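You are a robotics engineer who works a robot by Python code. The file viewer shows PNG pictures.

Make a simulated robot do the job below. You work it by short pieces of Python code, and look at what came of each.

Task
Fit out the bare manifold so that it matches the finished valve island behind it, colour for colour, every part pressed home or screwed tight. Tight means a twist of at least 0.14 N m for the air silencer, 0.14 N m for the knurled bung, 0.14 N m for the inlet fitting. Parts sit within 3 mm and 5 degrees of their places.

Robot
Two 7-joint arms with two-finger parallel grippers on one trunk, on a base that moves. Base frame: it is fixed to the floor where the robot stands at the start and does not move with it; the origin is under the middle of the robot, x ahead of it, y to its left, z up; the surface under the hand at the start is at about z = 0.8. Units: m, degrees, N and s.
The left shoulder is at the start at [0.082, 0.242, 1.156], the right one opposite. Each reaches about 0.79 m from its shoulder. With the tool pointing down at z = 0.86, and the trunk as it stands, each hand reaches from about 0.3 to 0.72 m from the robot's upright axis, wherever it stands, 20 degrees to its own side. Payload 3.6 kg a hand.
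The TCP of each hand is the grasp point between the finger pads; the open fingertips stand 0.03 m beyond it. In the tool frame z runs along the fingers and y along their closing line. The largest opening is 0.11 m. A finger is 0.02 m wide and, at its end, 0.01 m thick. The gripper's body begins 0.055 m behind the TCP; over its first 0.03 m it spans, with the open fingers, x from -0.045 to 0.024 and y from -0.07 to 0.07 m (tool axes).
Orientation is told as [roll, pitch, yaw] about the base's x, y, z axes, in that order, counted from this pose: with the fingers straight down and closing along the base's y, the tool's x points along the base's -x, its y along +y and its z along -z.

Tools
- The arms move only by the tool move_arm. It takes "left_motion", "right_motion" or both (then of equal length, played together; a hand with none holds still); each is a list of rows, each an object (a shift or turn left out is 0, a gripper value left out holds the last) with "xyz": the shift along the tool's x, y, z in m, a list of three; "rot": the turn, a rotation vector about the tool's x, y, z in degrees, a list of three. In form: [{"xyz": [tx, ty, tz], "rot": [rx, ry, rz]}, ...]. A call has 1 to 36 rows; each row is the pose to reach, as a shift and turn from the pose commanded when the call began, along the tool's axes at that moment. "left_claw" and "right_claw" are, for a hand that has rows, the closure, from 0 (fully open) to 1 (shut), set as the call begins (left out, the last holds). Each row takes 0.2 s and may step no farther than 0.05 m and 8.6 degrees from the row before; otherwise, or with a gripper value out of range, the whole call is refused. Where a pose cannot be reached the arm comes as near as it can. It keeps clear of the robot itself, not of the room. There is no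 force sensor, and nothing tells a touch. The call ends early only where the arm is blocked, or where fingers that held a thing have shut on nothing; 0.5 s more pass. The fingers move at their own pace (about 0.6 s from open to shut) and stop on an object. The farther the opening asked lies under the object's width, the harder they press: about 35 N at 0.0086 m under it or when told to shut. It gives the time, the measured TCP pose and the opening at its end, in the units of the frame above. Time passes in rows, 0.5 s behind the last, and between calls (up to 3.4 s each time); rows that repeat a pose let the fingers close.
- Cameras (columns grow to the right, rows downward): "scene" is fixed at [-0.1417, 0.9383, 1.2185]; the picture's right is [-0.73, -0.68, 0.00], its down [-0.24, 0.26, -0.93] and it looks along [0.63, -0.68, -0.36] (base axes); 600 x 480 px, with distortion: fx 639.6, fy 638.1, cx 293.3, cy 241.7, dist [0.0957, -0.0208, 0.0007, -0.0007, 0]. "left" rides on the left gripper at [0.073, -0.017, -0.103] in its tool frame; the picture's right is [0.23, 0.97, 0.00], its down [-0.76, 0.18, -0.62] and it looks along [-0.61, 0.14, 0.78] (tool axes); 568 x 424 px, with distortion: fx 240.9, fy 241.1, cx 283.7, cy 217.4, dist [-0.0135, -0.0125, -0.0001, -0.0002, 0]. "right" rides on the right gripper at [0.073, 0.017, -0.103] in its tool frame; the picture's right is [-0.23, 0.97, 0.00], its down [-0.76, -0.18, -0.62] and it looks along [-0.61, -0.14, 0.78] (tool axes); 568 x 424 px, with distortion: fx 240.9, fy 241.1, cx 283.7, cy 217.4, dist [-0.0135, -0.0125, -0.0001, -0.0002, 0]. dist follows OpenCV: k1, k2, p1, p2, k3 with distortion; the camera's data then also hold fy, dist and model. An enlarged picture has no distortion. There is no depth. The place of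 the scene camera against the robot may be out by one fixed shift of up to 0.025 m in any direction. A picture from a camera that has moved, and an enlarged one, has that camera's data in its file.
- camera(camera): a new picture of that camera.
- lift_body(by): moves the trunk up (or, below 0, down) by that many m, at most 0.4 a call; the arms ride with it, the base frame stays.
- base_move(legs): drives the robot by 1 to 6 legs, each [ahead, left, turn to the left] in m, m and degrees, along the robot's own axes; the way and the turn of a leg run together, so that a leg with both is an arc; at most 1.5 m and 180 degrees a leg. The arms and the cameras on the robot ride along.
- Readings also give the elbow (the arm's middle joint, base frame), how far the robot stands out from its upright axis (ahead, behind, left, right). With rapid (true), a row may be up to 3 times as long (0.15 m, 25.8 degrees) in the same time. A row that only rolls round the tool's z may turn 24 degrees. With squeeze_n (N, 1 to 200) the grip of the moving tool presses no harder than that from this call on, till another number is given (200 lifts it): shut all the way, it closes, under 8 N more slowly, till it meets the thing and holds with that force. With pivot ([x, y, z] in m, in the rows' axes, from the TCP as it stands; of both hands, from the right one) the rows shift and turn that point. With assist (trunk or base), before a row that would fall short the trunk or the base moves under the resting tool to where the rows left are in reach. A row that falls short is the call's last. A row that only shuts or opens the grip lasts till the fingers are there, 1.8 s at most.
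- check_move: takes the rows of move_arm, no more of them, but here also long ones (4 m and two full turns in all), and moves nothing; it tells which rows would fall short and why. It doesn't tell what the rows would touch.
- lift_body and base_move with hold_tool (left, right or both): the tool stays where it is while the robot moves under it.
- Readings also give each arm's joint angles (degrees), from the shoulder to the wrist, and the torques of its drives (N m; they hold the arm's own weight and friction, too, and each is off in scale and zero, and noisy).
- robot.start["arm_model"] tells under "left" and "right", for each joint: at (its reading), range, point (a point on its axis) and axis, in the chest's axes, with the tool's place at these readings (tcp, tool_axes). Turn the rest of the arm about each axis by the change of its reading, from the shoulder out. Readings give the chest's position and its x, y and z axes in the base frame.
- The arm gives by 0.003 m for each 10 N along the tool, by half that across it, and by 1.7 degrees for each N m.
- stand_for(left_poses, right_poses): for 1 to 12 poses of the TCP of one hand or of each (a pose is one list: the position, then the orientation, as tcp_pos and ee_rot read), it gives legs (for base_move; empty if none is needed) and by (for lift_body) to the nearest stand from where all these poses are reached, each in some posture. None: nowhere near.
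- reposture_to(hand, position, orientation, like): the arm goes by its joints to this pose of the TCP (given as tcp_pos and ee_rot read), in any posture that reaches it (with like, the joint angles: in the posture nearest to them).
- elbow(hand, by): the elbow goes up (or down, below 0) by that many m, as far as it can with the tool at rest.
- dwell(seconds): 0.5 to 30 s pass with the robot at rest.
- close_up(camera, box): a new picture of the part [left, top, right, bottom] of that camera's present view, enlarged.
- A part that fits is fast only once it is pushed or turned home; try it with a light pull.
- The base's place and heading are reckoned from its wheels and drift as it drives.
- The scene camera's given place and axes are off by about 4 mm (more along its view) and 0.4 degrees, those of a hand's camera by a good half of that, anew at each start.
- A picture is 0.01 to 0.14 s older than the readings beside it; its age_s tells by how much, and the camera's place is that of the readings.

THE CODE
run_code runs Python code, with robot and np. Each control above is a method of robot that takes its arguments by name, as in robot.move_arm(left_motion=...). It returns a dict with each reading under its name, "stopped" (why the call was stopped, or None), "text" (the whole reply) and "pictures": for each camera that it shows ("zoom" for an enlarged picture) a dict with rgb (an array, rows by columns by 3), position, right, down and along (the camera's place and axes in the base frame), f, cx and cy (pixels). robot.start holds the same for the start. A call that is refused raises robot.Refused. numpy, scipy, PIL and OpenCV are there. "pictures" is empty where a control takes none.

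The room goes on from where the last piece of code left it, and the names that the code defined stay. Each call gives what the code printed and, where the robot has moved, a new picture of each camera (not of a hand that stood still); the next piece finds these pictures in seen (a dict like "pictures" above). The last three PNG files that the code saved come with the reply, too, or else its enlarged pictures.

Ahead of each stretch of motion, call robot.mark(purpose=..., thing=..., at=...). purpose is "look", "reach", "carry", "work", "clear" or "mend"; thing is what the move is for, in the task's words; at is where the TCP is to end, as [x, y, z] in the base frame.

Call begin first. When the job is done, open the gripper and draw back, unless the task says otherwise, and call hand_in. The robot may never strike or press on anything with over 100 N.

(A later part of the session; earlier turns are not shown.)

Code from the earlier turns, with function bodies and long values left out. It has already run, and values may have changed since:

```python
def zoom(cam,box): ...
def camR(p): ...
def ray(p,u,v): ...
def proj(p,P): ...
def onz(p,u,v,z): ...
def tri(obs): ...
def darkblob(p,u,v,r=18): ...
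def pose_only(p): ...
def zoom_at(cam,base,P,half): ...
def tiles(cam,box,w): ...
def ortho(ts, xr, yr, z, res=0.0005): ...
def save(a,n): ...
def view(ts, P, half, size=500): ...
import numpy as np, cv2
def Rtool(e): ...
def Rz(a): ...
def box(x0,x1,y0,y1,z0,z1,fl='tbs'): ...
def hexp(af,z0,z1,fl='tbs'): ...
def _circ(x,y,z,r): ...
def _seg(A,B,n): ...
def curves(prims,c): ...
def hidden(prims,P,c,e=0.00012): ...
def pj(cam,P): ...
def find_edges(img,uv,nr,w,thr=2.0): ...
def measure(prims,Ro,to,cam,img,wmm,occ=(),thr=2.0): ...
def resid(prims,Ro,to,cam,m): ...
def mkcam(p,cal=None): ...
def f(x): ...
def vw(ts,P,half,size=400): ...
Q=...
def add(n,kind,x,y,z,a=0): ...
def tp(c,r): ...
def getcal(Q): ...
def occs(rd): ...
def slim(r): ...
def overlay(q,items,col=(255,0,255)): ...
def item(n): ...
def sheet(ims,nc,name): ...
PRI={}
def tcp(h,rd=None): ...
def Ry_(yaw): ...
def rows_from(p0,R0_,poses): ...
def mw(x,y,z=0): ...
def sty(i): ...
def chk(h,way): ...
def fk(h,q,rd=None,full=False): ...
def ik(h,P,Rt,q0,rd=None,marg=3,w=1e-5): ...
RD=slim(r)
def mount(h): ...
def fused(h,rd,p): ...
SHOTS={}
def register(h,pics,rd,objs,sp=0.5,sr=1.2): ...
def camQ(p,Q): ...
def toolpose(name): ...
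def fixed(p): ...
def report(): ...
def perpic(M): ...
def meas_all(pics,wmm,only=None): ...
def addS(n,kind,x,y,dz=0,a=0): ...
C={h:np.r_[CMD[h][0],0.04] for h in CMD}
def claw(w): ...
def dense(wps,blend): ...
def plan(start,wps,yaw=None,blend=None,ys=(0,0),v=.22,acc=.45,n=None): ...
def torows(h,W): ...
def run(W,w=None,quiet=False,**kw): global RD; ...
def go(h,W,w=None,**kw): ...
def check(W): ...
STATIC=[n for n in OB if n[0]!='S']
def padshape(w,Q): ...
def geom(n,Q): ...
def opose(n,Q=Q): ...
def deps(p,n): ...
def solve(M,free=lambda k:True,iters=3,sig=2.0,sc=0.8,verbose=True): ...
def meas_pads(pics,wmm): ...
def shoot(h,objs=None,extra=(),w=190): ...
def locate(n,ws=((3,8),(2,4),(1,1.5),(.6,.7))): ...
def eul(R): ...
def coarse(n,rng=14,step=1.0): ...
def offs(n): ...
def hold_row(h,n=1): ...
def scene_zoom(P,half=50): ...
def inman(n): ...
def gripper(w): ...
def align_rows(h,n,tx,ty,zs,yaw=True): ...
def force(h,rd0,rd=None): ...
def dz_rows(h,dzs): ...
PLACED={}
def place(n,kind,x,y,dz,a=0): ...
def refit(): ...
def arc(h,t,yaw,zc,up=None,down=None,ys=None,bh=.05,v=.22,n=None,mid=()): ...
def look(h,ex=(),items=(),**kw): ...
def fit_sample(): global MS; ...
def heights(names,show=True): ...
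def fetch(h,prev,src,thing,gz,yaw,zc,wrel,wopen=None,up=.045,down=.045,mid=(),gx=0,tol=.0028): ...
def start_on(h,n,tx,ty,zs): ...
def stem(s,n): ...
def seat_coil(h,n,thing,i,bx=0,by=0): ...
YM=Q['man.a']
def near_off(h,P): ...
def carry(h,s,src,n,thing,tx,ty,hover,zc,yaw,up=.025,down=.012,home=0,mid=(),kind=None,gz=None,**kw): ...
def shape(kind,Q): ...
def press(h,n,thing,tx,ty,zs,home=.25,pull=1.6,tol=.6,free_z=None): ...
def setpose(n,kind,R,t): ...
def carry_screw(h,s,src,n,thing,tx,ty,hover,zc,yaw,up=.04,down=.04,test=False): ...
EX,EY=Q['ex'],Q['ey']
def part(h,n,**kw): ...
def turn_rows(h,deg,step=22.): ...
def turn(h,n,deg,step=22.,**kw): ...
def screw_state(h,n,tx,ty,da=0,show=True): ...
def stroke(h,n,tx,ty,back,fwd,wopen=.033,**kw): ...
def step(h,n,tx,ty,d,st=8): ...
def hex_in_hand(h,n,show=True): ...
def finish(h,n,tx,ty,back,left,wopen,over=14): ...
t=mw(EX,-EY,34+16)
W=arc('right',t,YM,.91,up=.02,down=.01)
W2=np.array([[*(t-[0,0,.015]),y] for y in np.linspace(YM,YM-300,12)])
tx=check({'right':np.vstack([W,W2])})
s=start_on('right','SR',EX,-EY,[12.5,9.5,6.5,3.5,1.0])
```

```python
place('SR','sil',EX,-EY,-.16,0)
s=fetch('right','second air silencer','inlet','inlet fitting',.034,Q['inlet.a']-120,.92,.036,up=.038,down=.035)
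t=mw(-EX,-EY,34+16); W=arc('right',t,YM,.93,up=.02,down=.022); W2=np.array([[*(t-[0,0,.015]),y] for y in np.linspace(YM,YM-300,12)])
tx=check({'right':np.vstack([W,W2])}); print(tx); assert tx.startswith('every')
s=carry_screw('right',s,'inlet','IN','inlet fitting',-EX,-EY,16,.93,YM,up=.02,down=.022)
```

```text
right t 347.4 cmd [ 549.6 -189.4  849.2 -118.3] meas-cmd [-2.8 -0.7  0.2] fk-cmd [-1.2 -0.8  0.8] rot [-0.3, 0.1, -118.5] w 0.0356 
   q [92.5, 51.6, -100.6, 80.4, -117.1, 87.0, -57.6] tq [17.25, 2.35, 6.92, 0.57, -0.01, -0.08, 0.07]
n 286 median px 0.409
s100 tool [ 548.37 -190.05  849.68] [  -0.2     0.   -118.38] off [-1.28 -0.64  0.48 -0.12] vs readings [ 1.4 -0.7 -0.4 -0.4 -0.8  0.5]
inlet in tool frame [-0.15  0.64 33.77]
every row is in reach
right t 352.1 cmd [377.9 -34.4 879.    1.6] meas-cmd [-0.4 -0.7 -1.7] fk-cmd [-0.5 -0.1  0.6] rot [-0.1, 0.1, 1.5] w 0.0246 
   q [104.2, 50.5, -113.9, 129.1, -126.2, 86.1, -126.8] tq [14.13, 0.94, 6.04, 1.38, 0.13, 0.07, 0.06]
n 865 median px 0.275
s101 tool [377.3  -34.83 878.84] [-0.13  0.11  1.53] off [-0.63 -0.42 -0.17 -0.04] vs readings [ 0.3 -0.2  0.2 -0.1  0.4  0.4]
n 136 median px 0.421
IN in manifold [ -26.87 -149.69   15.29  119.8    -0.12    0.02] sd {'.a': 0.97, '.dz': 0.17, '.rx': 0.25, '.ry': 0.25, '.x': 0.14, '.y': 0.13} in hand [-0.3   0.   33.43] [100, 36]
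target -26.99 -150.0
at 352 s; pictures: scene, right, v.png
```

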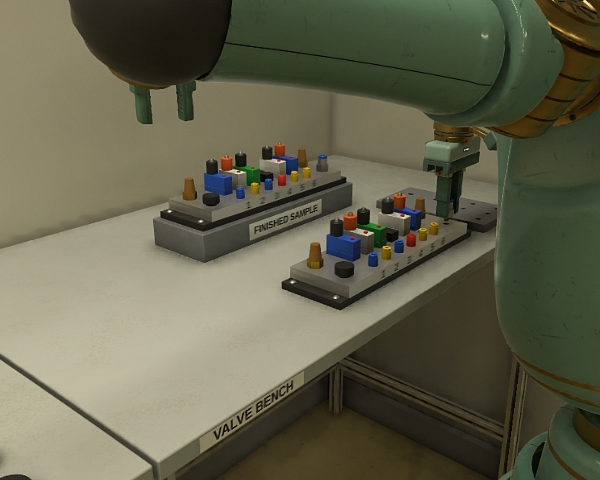

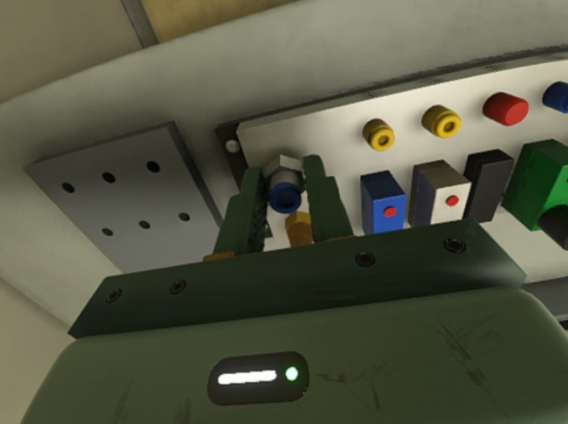

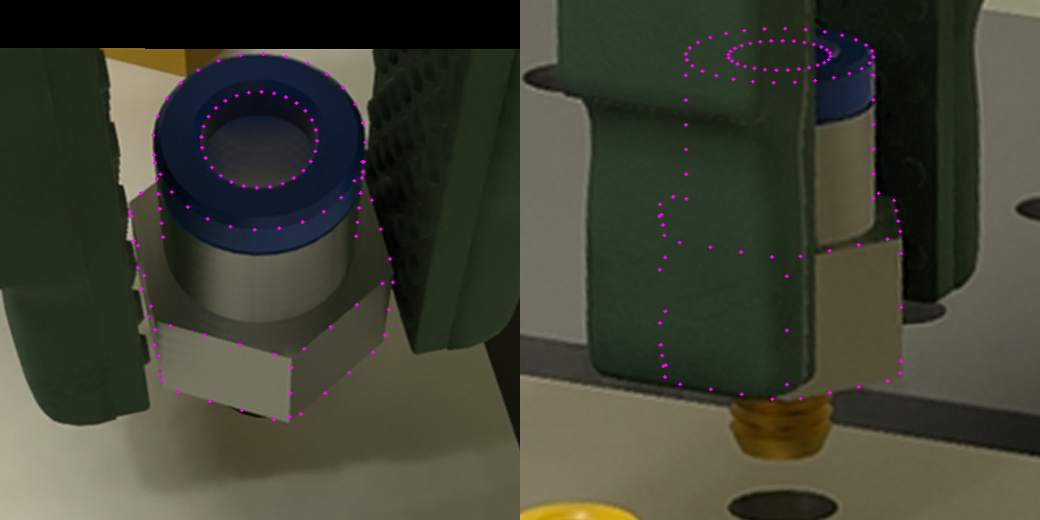

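```python
robot.mark(purpose='work',thing='inlet fitting',at=list(mw(-EX,-EY,33.5)))
s=start_on('right','IN',-EX,-EY,[12.5,9.5,6.5,3.5,0.8])
assert 3<inman('IN')[2]<5
z0=Q['IN.dz']; go('right',turn_rows('right',-300,23)); Q['IN.dz']-=.83; z=screw_state('right','IN',-EX,-EY,-300); assert abs(z0-z-.83)<.35
for i in range(3):
    z0=Q['IN.dz']; z=stroke('right','IN',-EX,-EY,300,300,wopen=.035); assert abs(z0-z-.83)<.35
finish('right','IN',-EX,-EY,300,240,.035); hex_in_hand('right','IN')
```

```text
force [1.5 0.1 5.8]
n 575 median px 0.266
s102 tool [377.17 -35.04 867.61] [-0.14  0.    1.49] off [-0.65 -0.32  3.1  -0.09] vs readings [ 0.  -0.1  0.1 -0.5  0.3  0.7]
n 128 median px 0.399
IN in manifold [ -27.02 -149.89    4.07  119.67   -0.16   -0.08] sd {'.a': 0.99, '.dz': 0.18, '.rx': 0.25, '.ry': 0.26, '.x': 0.15, '.y': 0.13} in hand [-0.23  0.01 33.43] [94, 34]
right t 356.8 cmd [ 377.8  -34.7  864.5 -298.4] meas-cmd [-1.7 -0.7  2. ] fk-cmd [-1.  -1.   2.1] rot [-0.1, 0.2, 61.6] w 0.0246 
   q [59.9, 50.1, -65.4, 128.3, -156.8, 122.9, 146.5] tq [10.9, 2.75, 5.02, 2.65, 0.06, -0.12, 0.08]
IN height 3.14 (sd 0.15) angle -180.0  hand yaw 61.6 cmd -298.4  t7 0.08 53
w 0.0243 meas-cmd [-0.3 -1.  -0.6] q [59.0, 50.2, -64.7, 128.3, -157.0, 122.6, 146.5]
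IN height 2.32 (sd 0.17) angle -480.3  hand yaw 61.4 cmd -298.4  t7 0.08 47
w 0.0244 meas-cmd [-0.9 -0.8 -0.7] q [59.5, 50.2, -65.3, 128.2, -156.8, 122.5, 146.8]
IN height 1.48 (sd 0.17) angle -780.4  hand yaw 61.3 cmd -298.4  t7 0.08 48
w 0.0241 meas-cmd [-0.9 -1.5 -0.9] q [59.4, 50.3, -65.2, 128.2, -156.7, 122.4, 146.9]
IN height 0.68 (sd 0.18) angle -1082.5  hand yaw 61.1 cmd -298.4  t7 0.05 49
right t 388.1 cmd [ 377.8  -34.7  864.5 -252.4] meas-cmd [-1.3  0.  -0.6] fk-cmd [-1.8 -2.2 -1.4] rot [0.0, 0.2, 107.9] w 0.0245 
   q [68.2, 52.2, -75.5, 128.3, -149.5, 113.9, 107.6] tq [12.08, 3.01, 6.05, 3.17, 0.48, 0.52, 0.45]
IN height -0.01 (sd 0.13) angle -1320.3  hand yaw 107.9 cmd -252.4  t7 0.45 86
in hand (np.int64(89), array([-0.2021,  0.0108, 34.1404, 13.3328]))
at 388 s; pictures: scene, right, v.png, z.png
```

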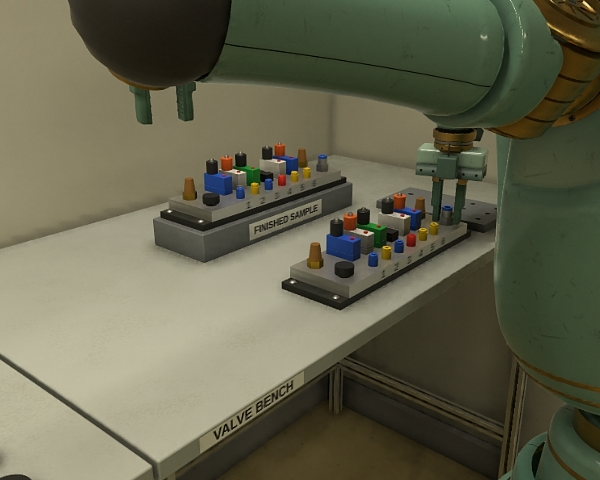

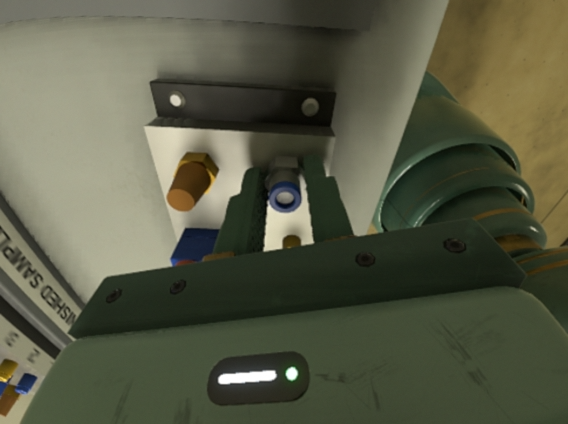

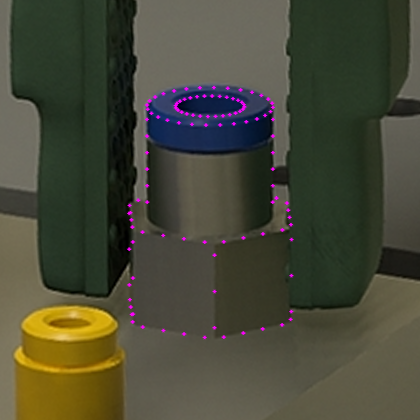

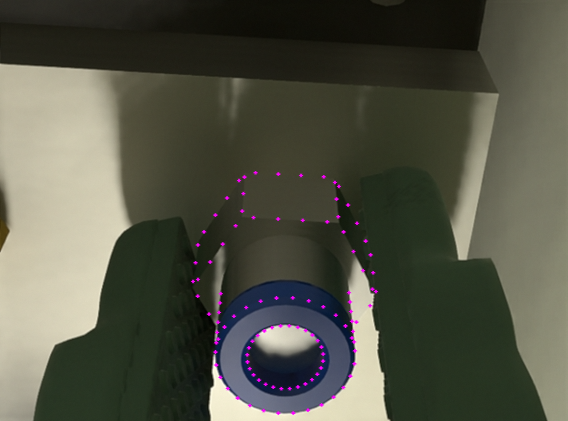

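```python
place('IN','inlet',-EX,-EY,-.15,0)
c=C['right']; W=plan(c,[(c[0],c[1],.97),(0.42,-0.02,1.10)],yaw=-215,blend=[(.05,.06)],ys=(.05,0)); print(check({'right':W}))
robot.mark(purpose='clear',thing='inlet fitting',at=[0.42,-0.02,1.10])
go('right',np.vstack([hold_row('right'),W]),.042)
RD_end=RD
sE=shoot('right',STATIC,w=130); locate(sE)
ZE=tiles('scene',[280,185,480,305],100)
for p in ZE: p['cam']='scene';p['rd']=RD;p['objs']=list(STATIC)
pics=SHOTS[sE]['pics']+ZE
for n in PLACED:
    PRI.pop(n+'.dz',None); PRI[n+'.rx']=(0,3);PRI[n+'.ry']=(0,3)
for w,sc in((1.5,2),(.7,.7)): solve(meas_all(pics,w,only=list(PLACED)),free=lambda k:k.split('.')[0] in PLACED,sc=sc)
for n,v in PLACED.items():
    m=inman(n); print(n,'dxyz',(m[:3]-v[1:4]).round(2),'yaw',round((m[3]+30)%60-30,1),'tilt',m[4:].round(1))
a=zoom('scene',[280,165,480,325]); b=zoom('scene',[150,120,350,280])
sheet([a['rgb'],b['rgb']],2,'v.png')
```

```text
every row is in reach
right t 390.7 cmd [ 420.  -20. 1100. -215.] meas-cmd [-0.3  0.3 -0.3] fk-cmd [-2.1 -1.2 -0.9] rot [0.1, -0.3, 144.5] w 0.0423 
   q [108.5, 45.2, -74.2, 116.0, -125.1, 135.8, 58.4] tq [15.31, -0.12, 6.71, -0.59, 0.07, 0.09, 0.11]
n 1849 median px 0.303
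n 5881 median px 0.366
n 5899 median px 0.296
V1 dxyz [ 0.02 -0.35  0.05] yaw 0.2 tilt [-0.2 -0.1]
V6 dxyz [ 0.05 -0.11  0.09] yaw 0.2 tilt [-0.1 -0.1]
V4 dxyz [-0.07 -0.03 -0.21] yaw 0.9 tilt [-1.   1.2]
V5 dxyz [-0.05  0.1   0.26] yaw 0.1 tilt [-0.9 -0. ]
V3 dxyz [-0.06 -0.15  0.11] yaw -0.2 tilt [-0.1  0.1]
V2 dxyz [ 0.05 -0.22  0.09] yaw 0.4 tilt [-0.1 -0.1]
C5 dxyz [-0.08  0.84  0.23] yaw 0.0 tilt [-0.7 -0.1]
C3 dxyz [-0.22 -0.04  0.32] yaw 0.0 tilt [-1.3 -0.5]
C2 dxyz [ 0.39 -0.38  0.11] yaw 0.0 tilt [-0.6 -0.5]
C1 dxyz [-0.34 -0.25  0.21] yaw 0.0 tilt [-0.8 -0.7]
F6 dxyz [ 0.12 -0.17  0.04] yaw 0.0 tilt [-0.5 -0.2]
C6 dxyz [-0.12  0.1   0.22] yaw 0.0 tilt [-0.8 -0.5]
F5 dxyz [ 0.24 -0.44  0.07] yaw 0.0 tilt [-1.2 -0.5]
F4 dxyz [-0.09  0.17  0.09] yaw 0.0 tilt [0.2 0.1]
F3 dxyz [ 0.56 -0.94 -0.17] yaw 0.0 tilt [-1.  -0.7]
F2 dxyz [ 0.1  -0.24  0.13] yaw 0.0 tilt [-1.1 -0.6]
F1 dxyz [ 1.17 -1.77 -0.62] yaw 0.0 tilt [-1.  -0.7]
SL dxyz [ 0.03 -0.14 -0.03] yaw -21.4 tilt [-0.1 -0. ]
BU dxyz [ 0.02 -0.08 -0.05] yaw 0.0 tilt [ 0.1 -0. ]
SR dxyz [ 0.04 -0.06  0.02] yaw -0.2 tilt [-0.1 -0.1]
IN dxyz [-0.    0.05 -0.01] yaw -0.1 tilt [0.  0.1]
at 391 s; pictures: scene, right, v.png
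```

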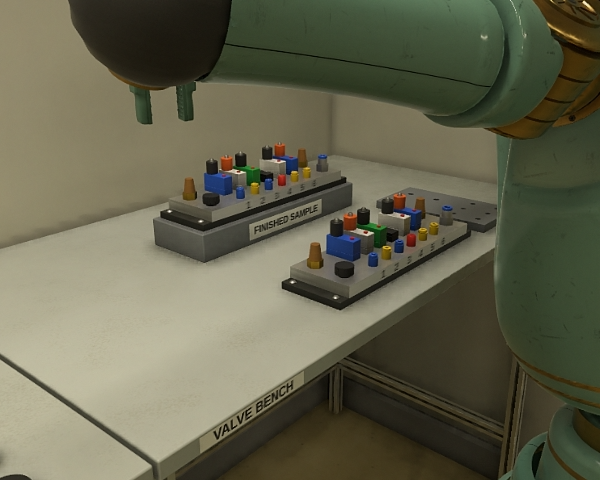

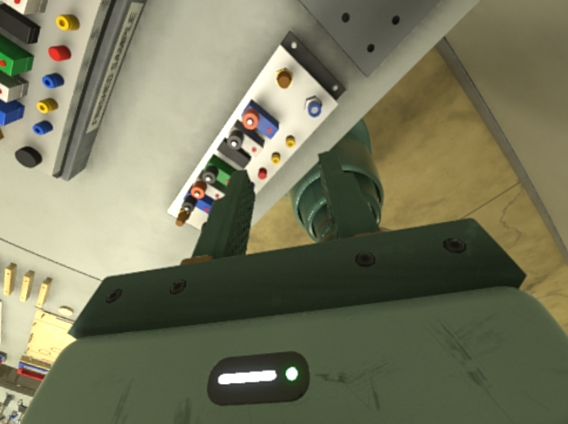

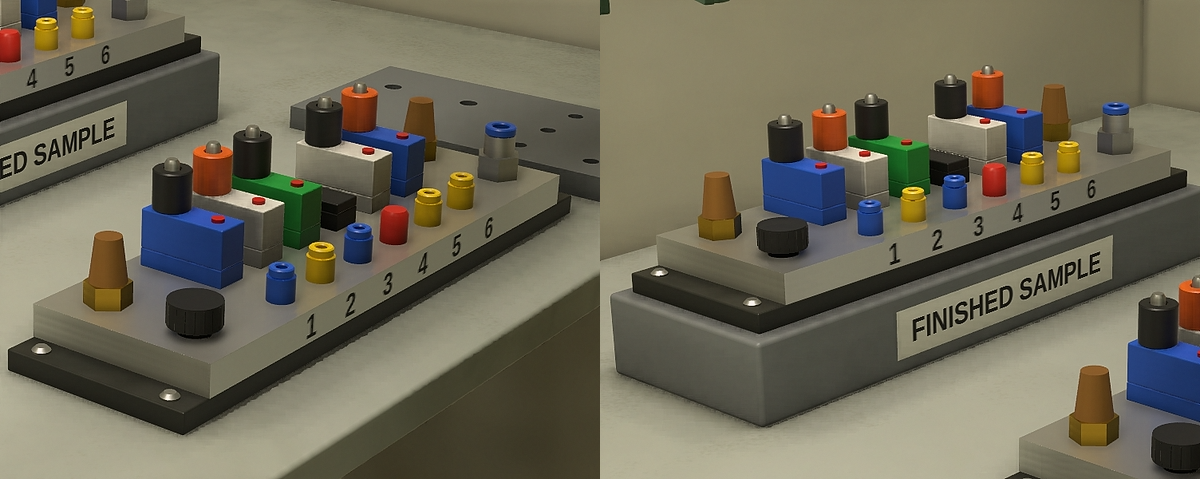

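Request:
hand_in()

```text
Handed in.
```

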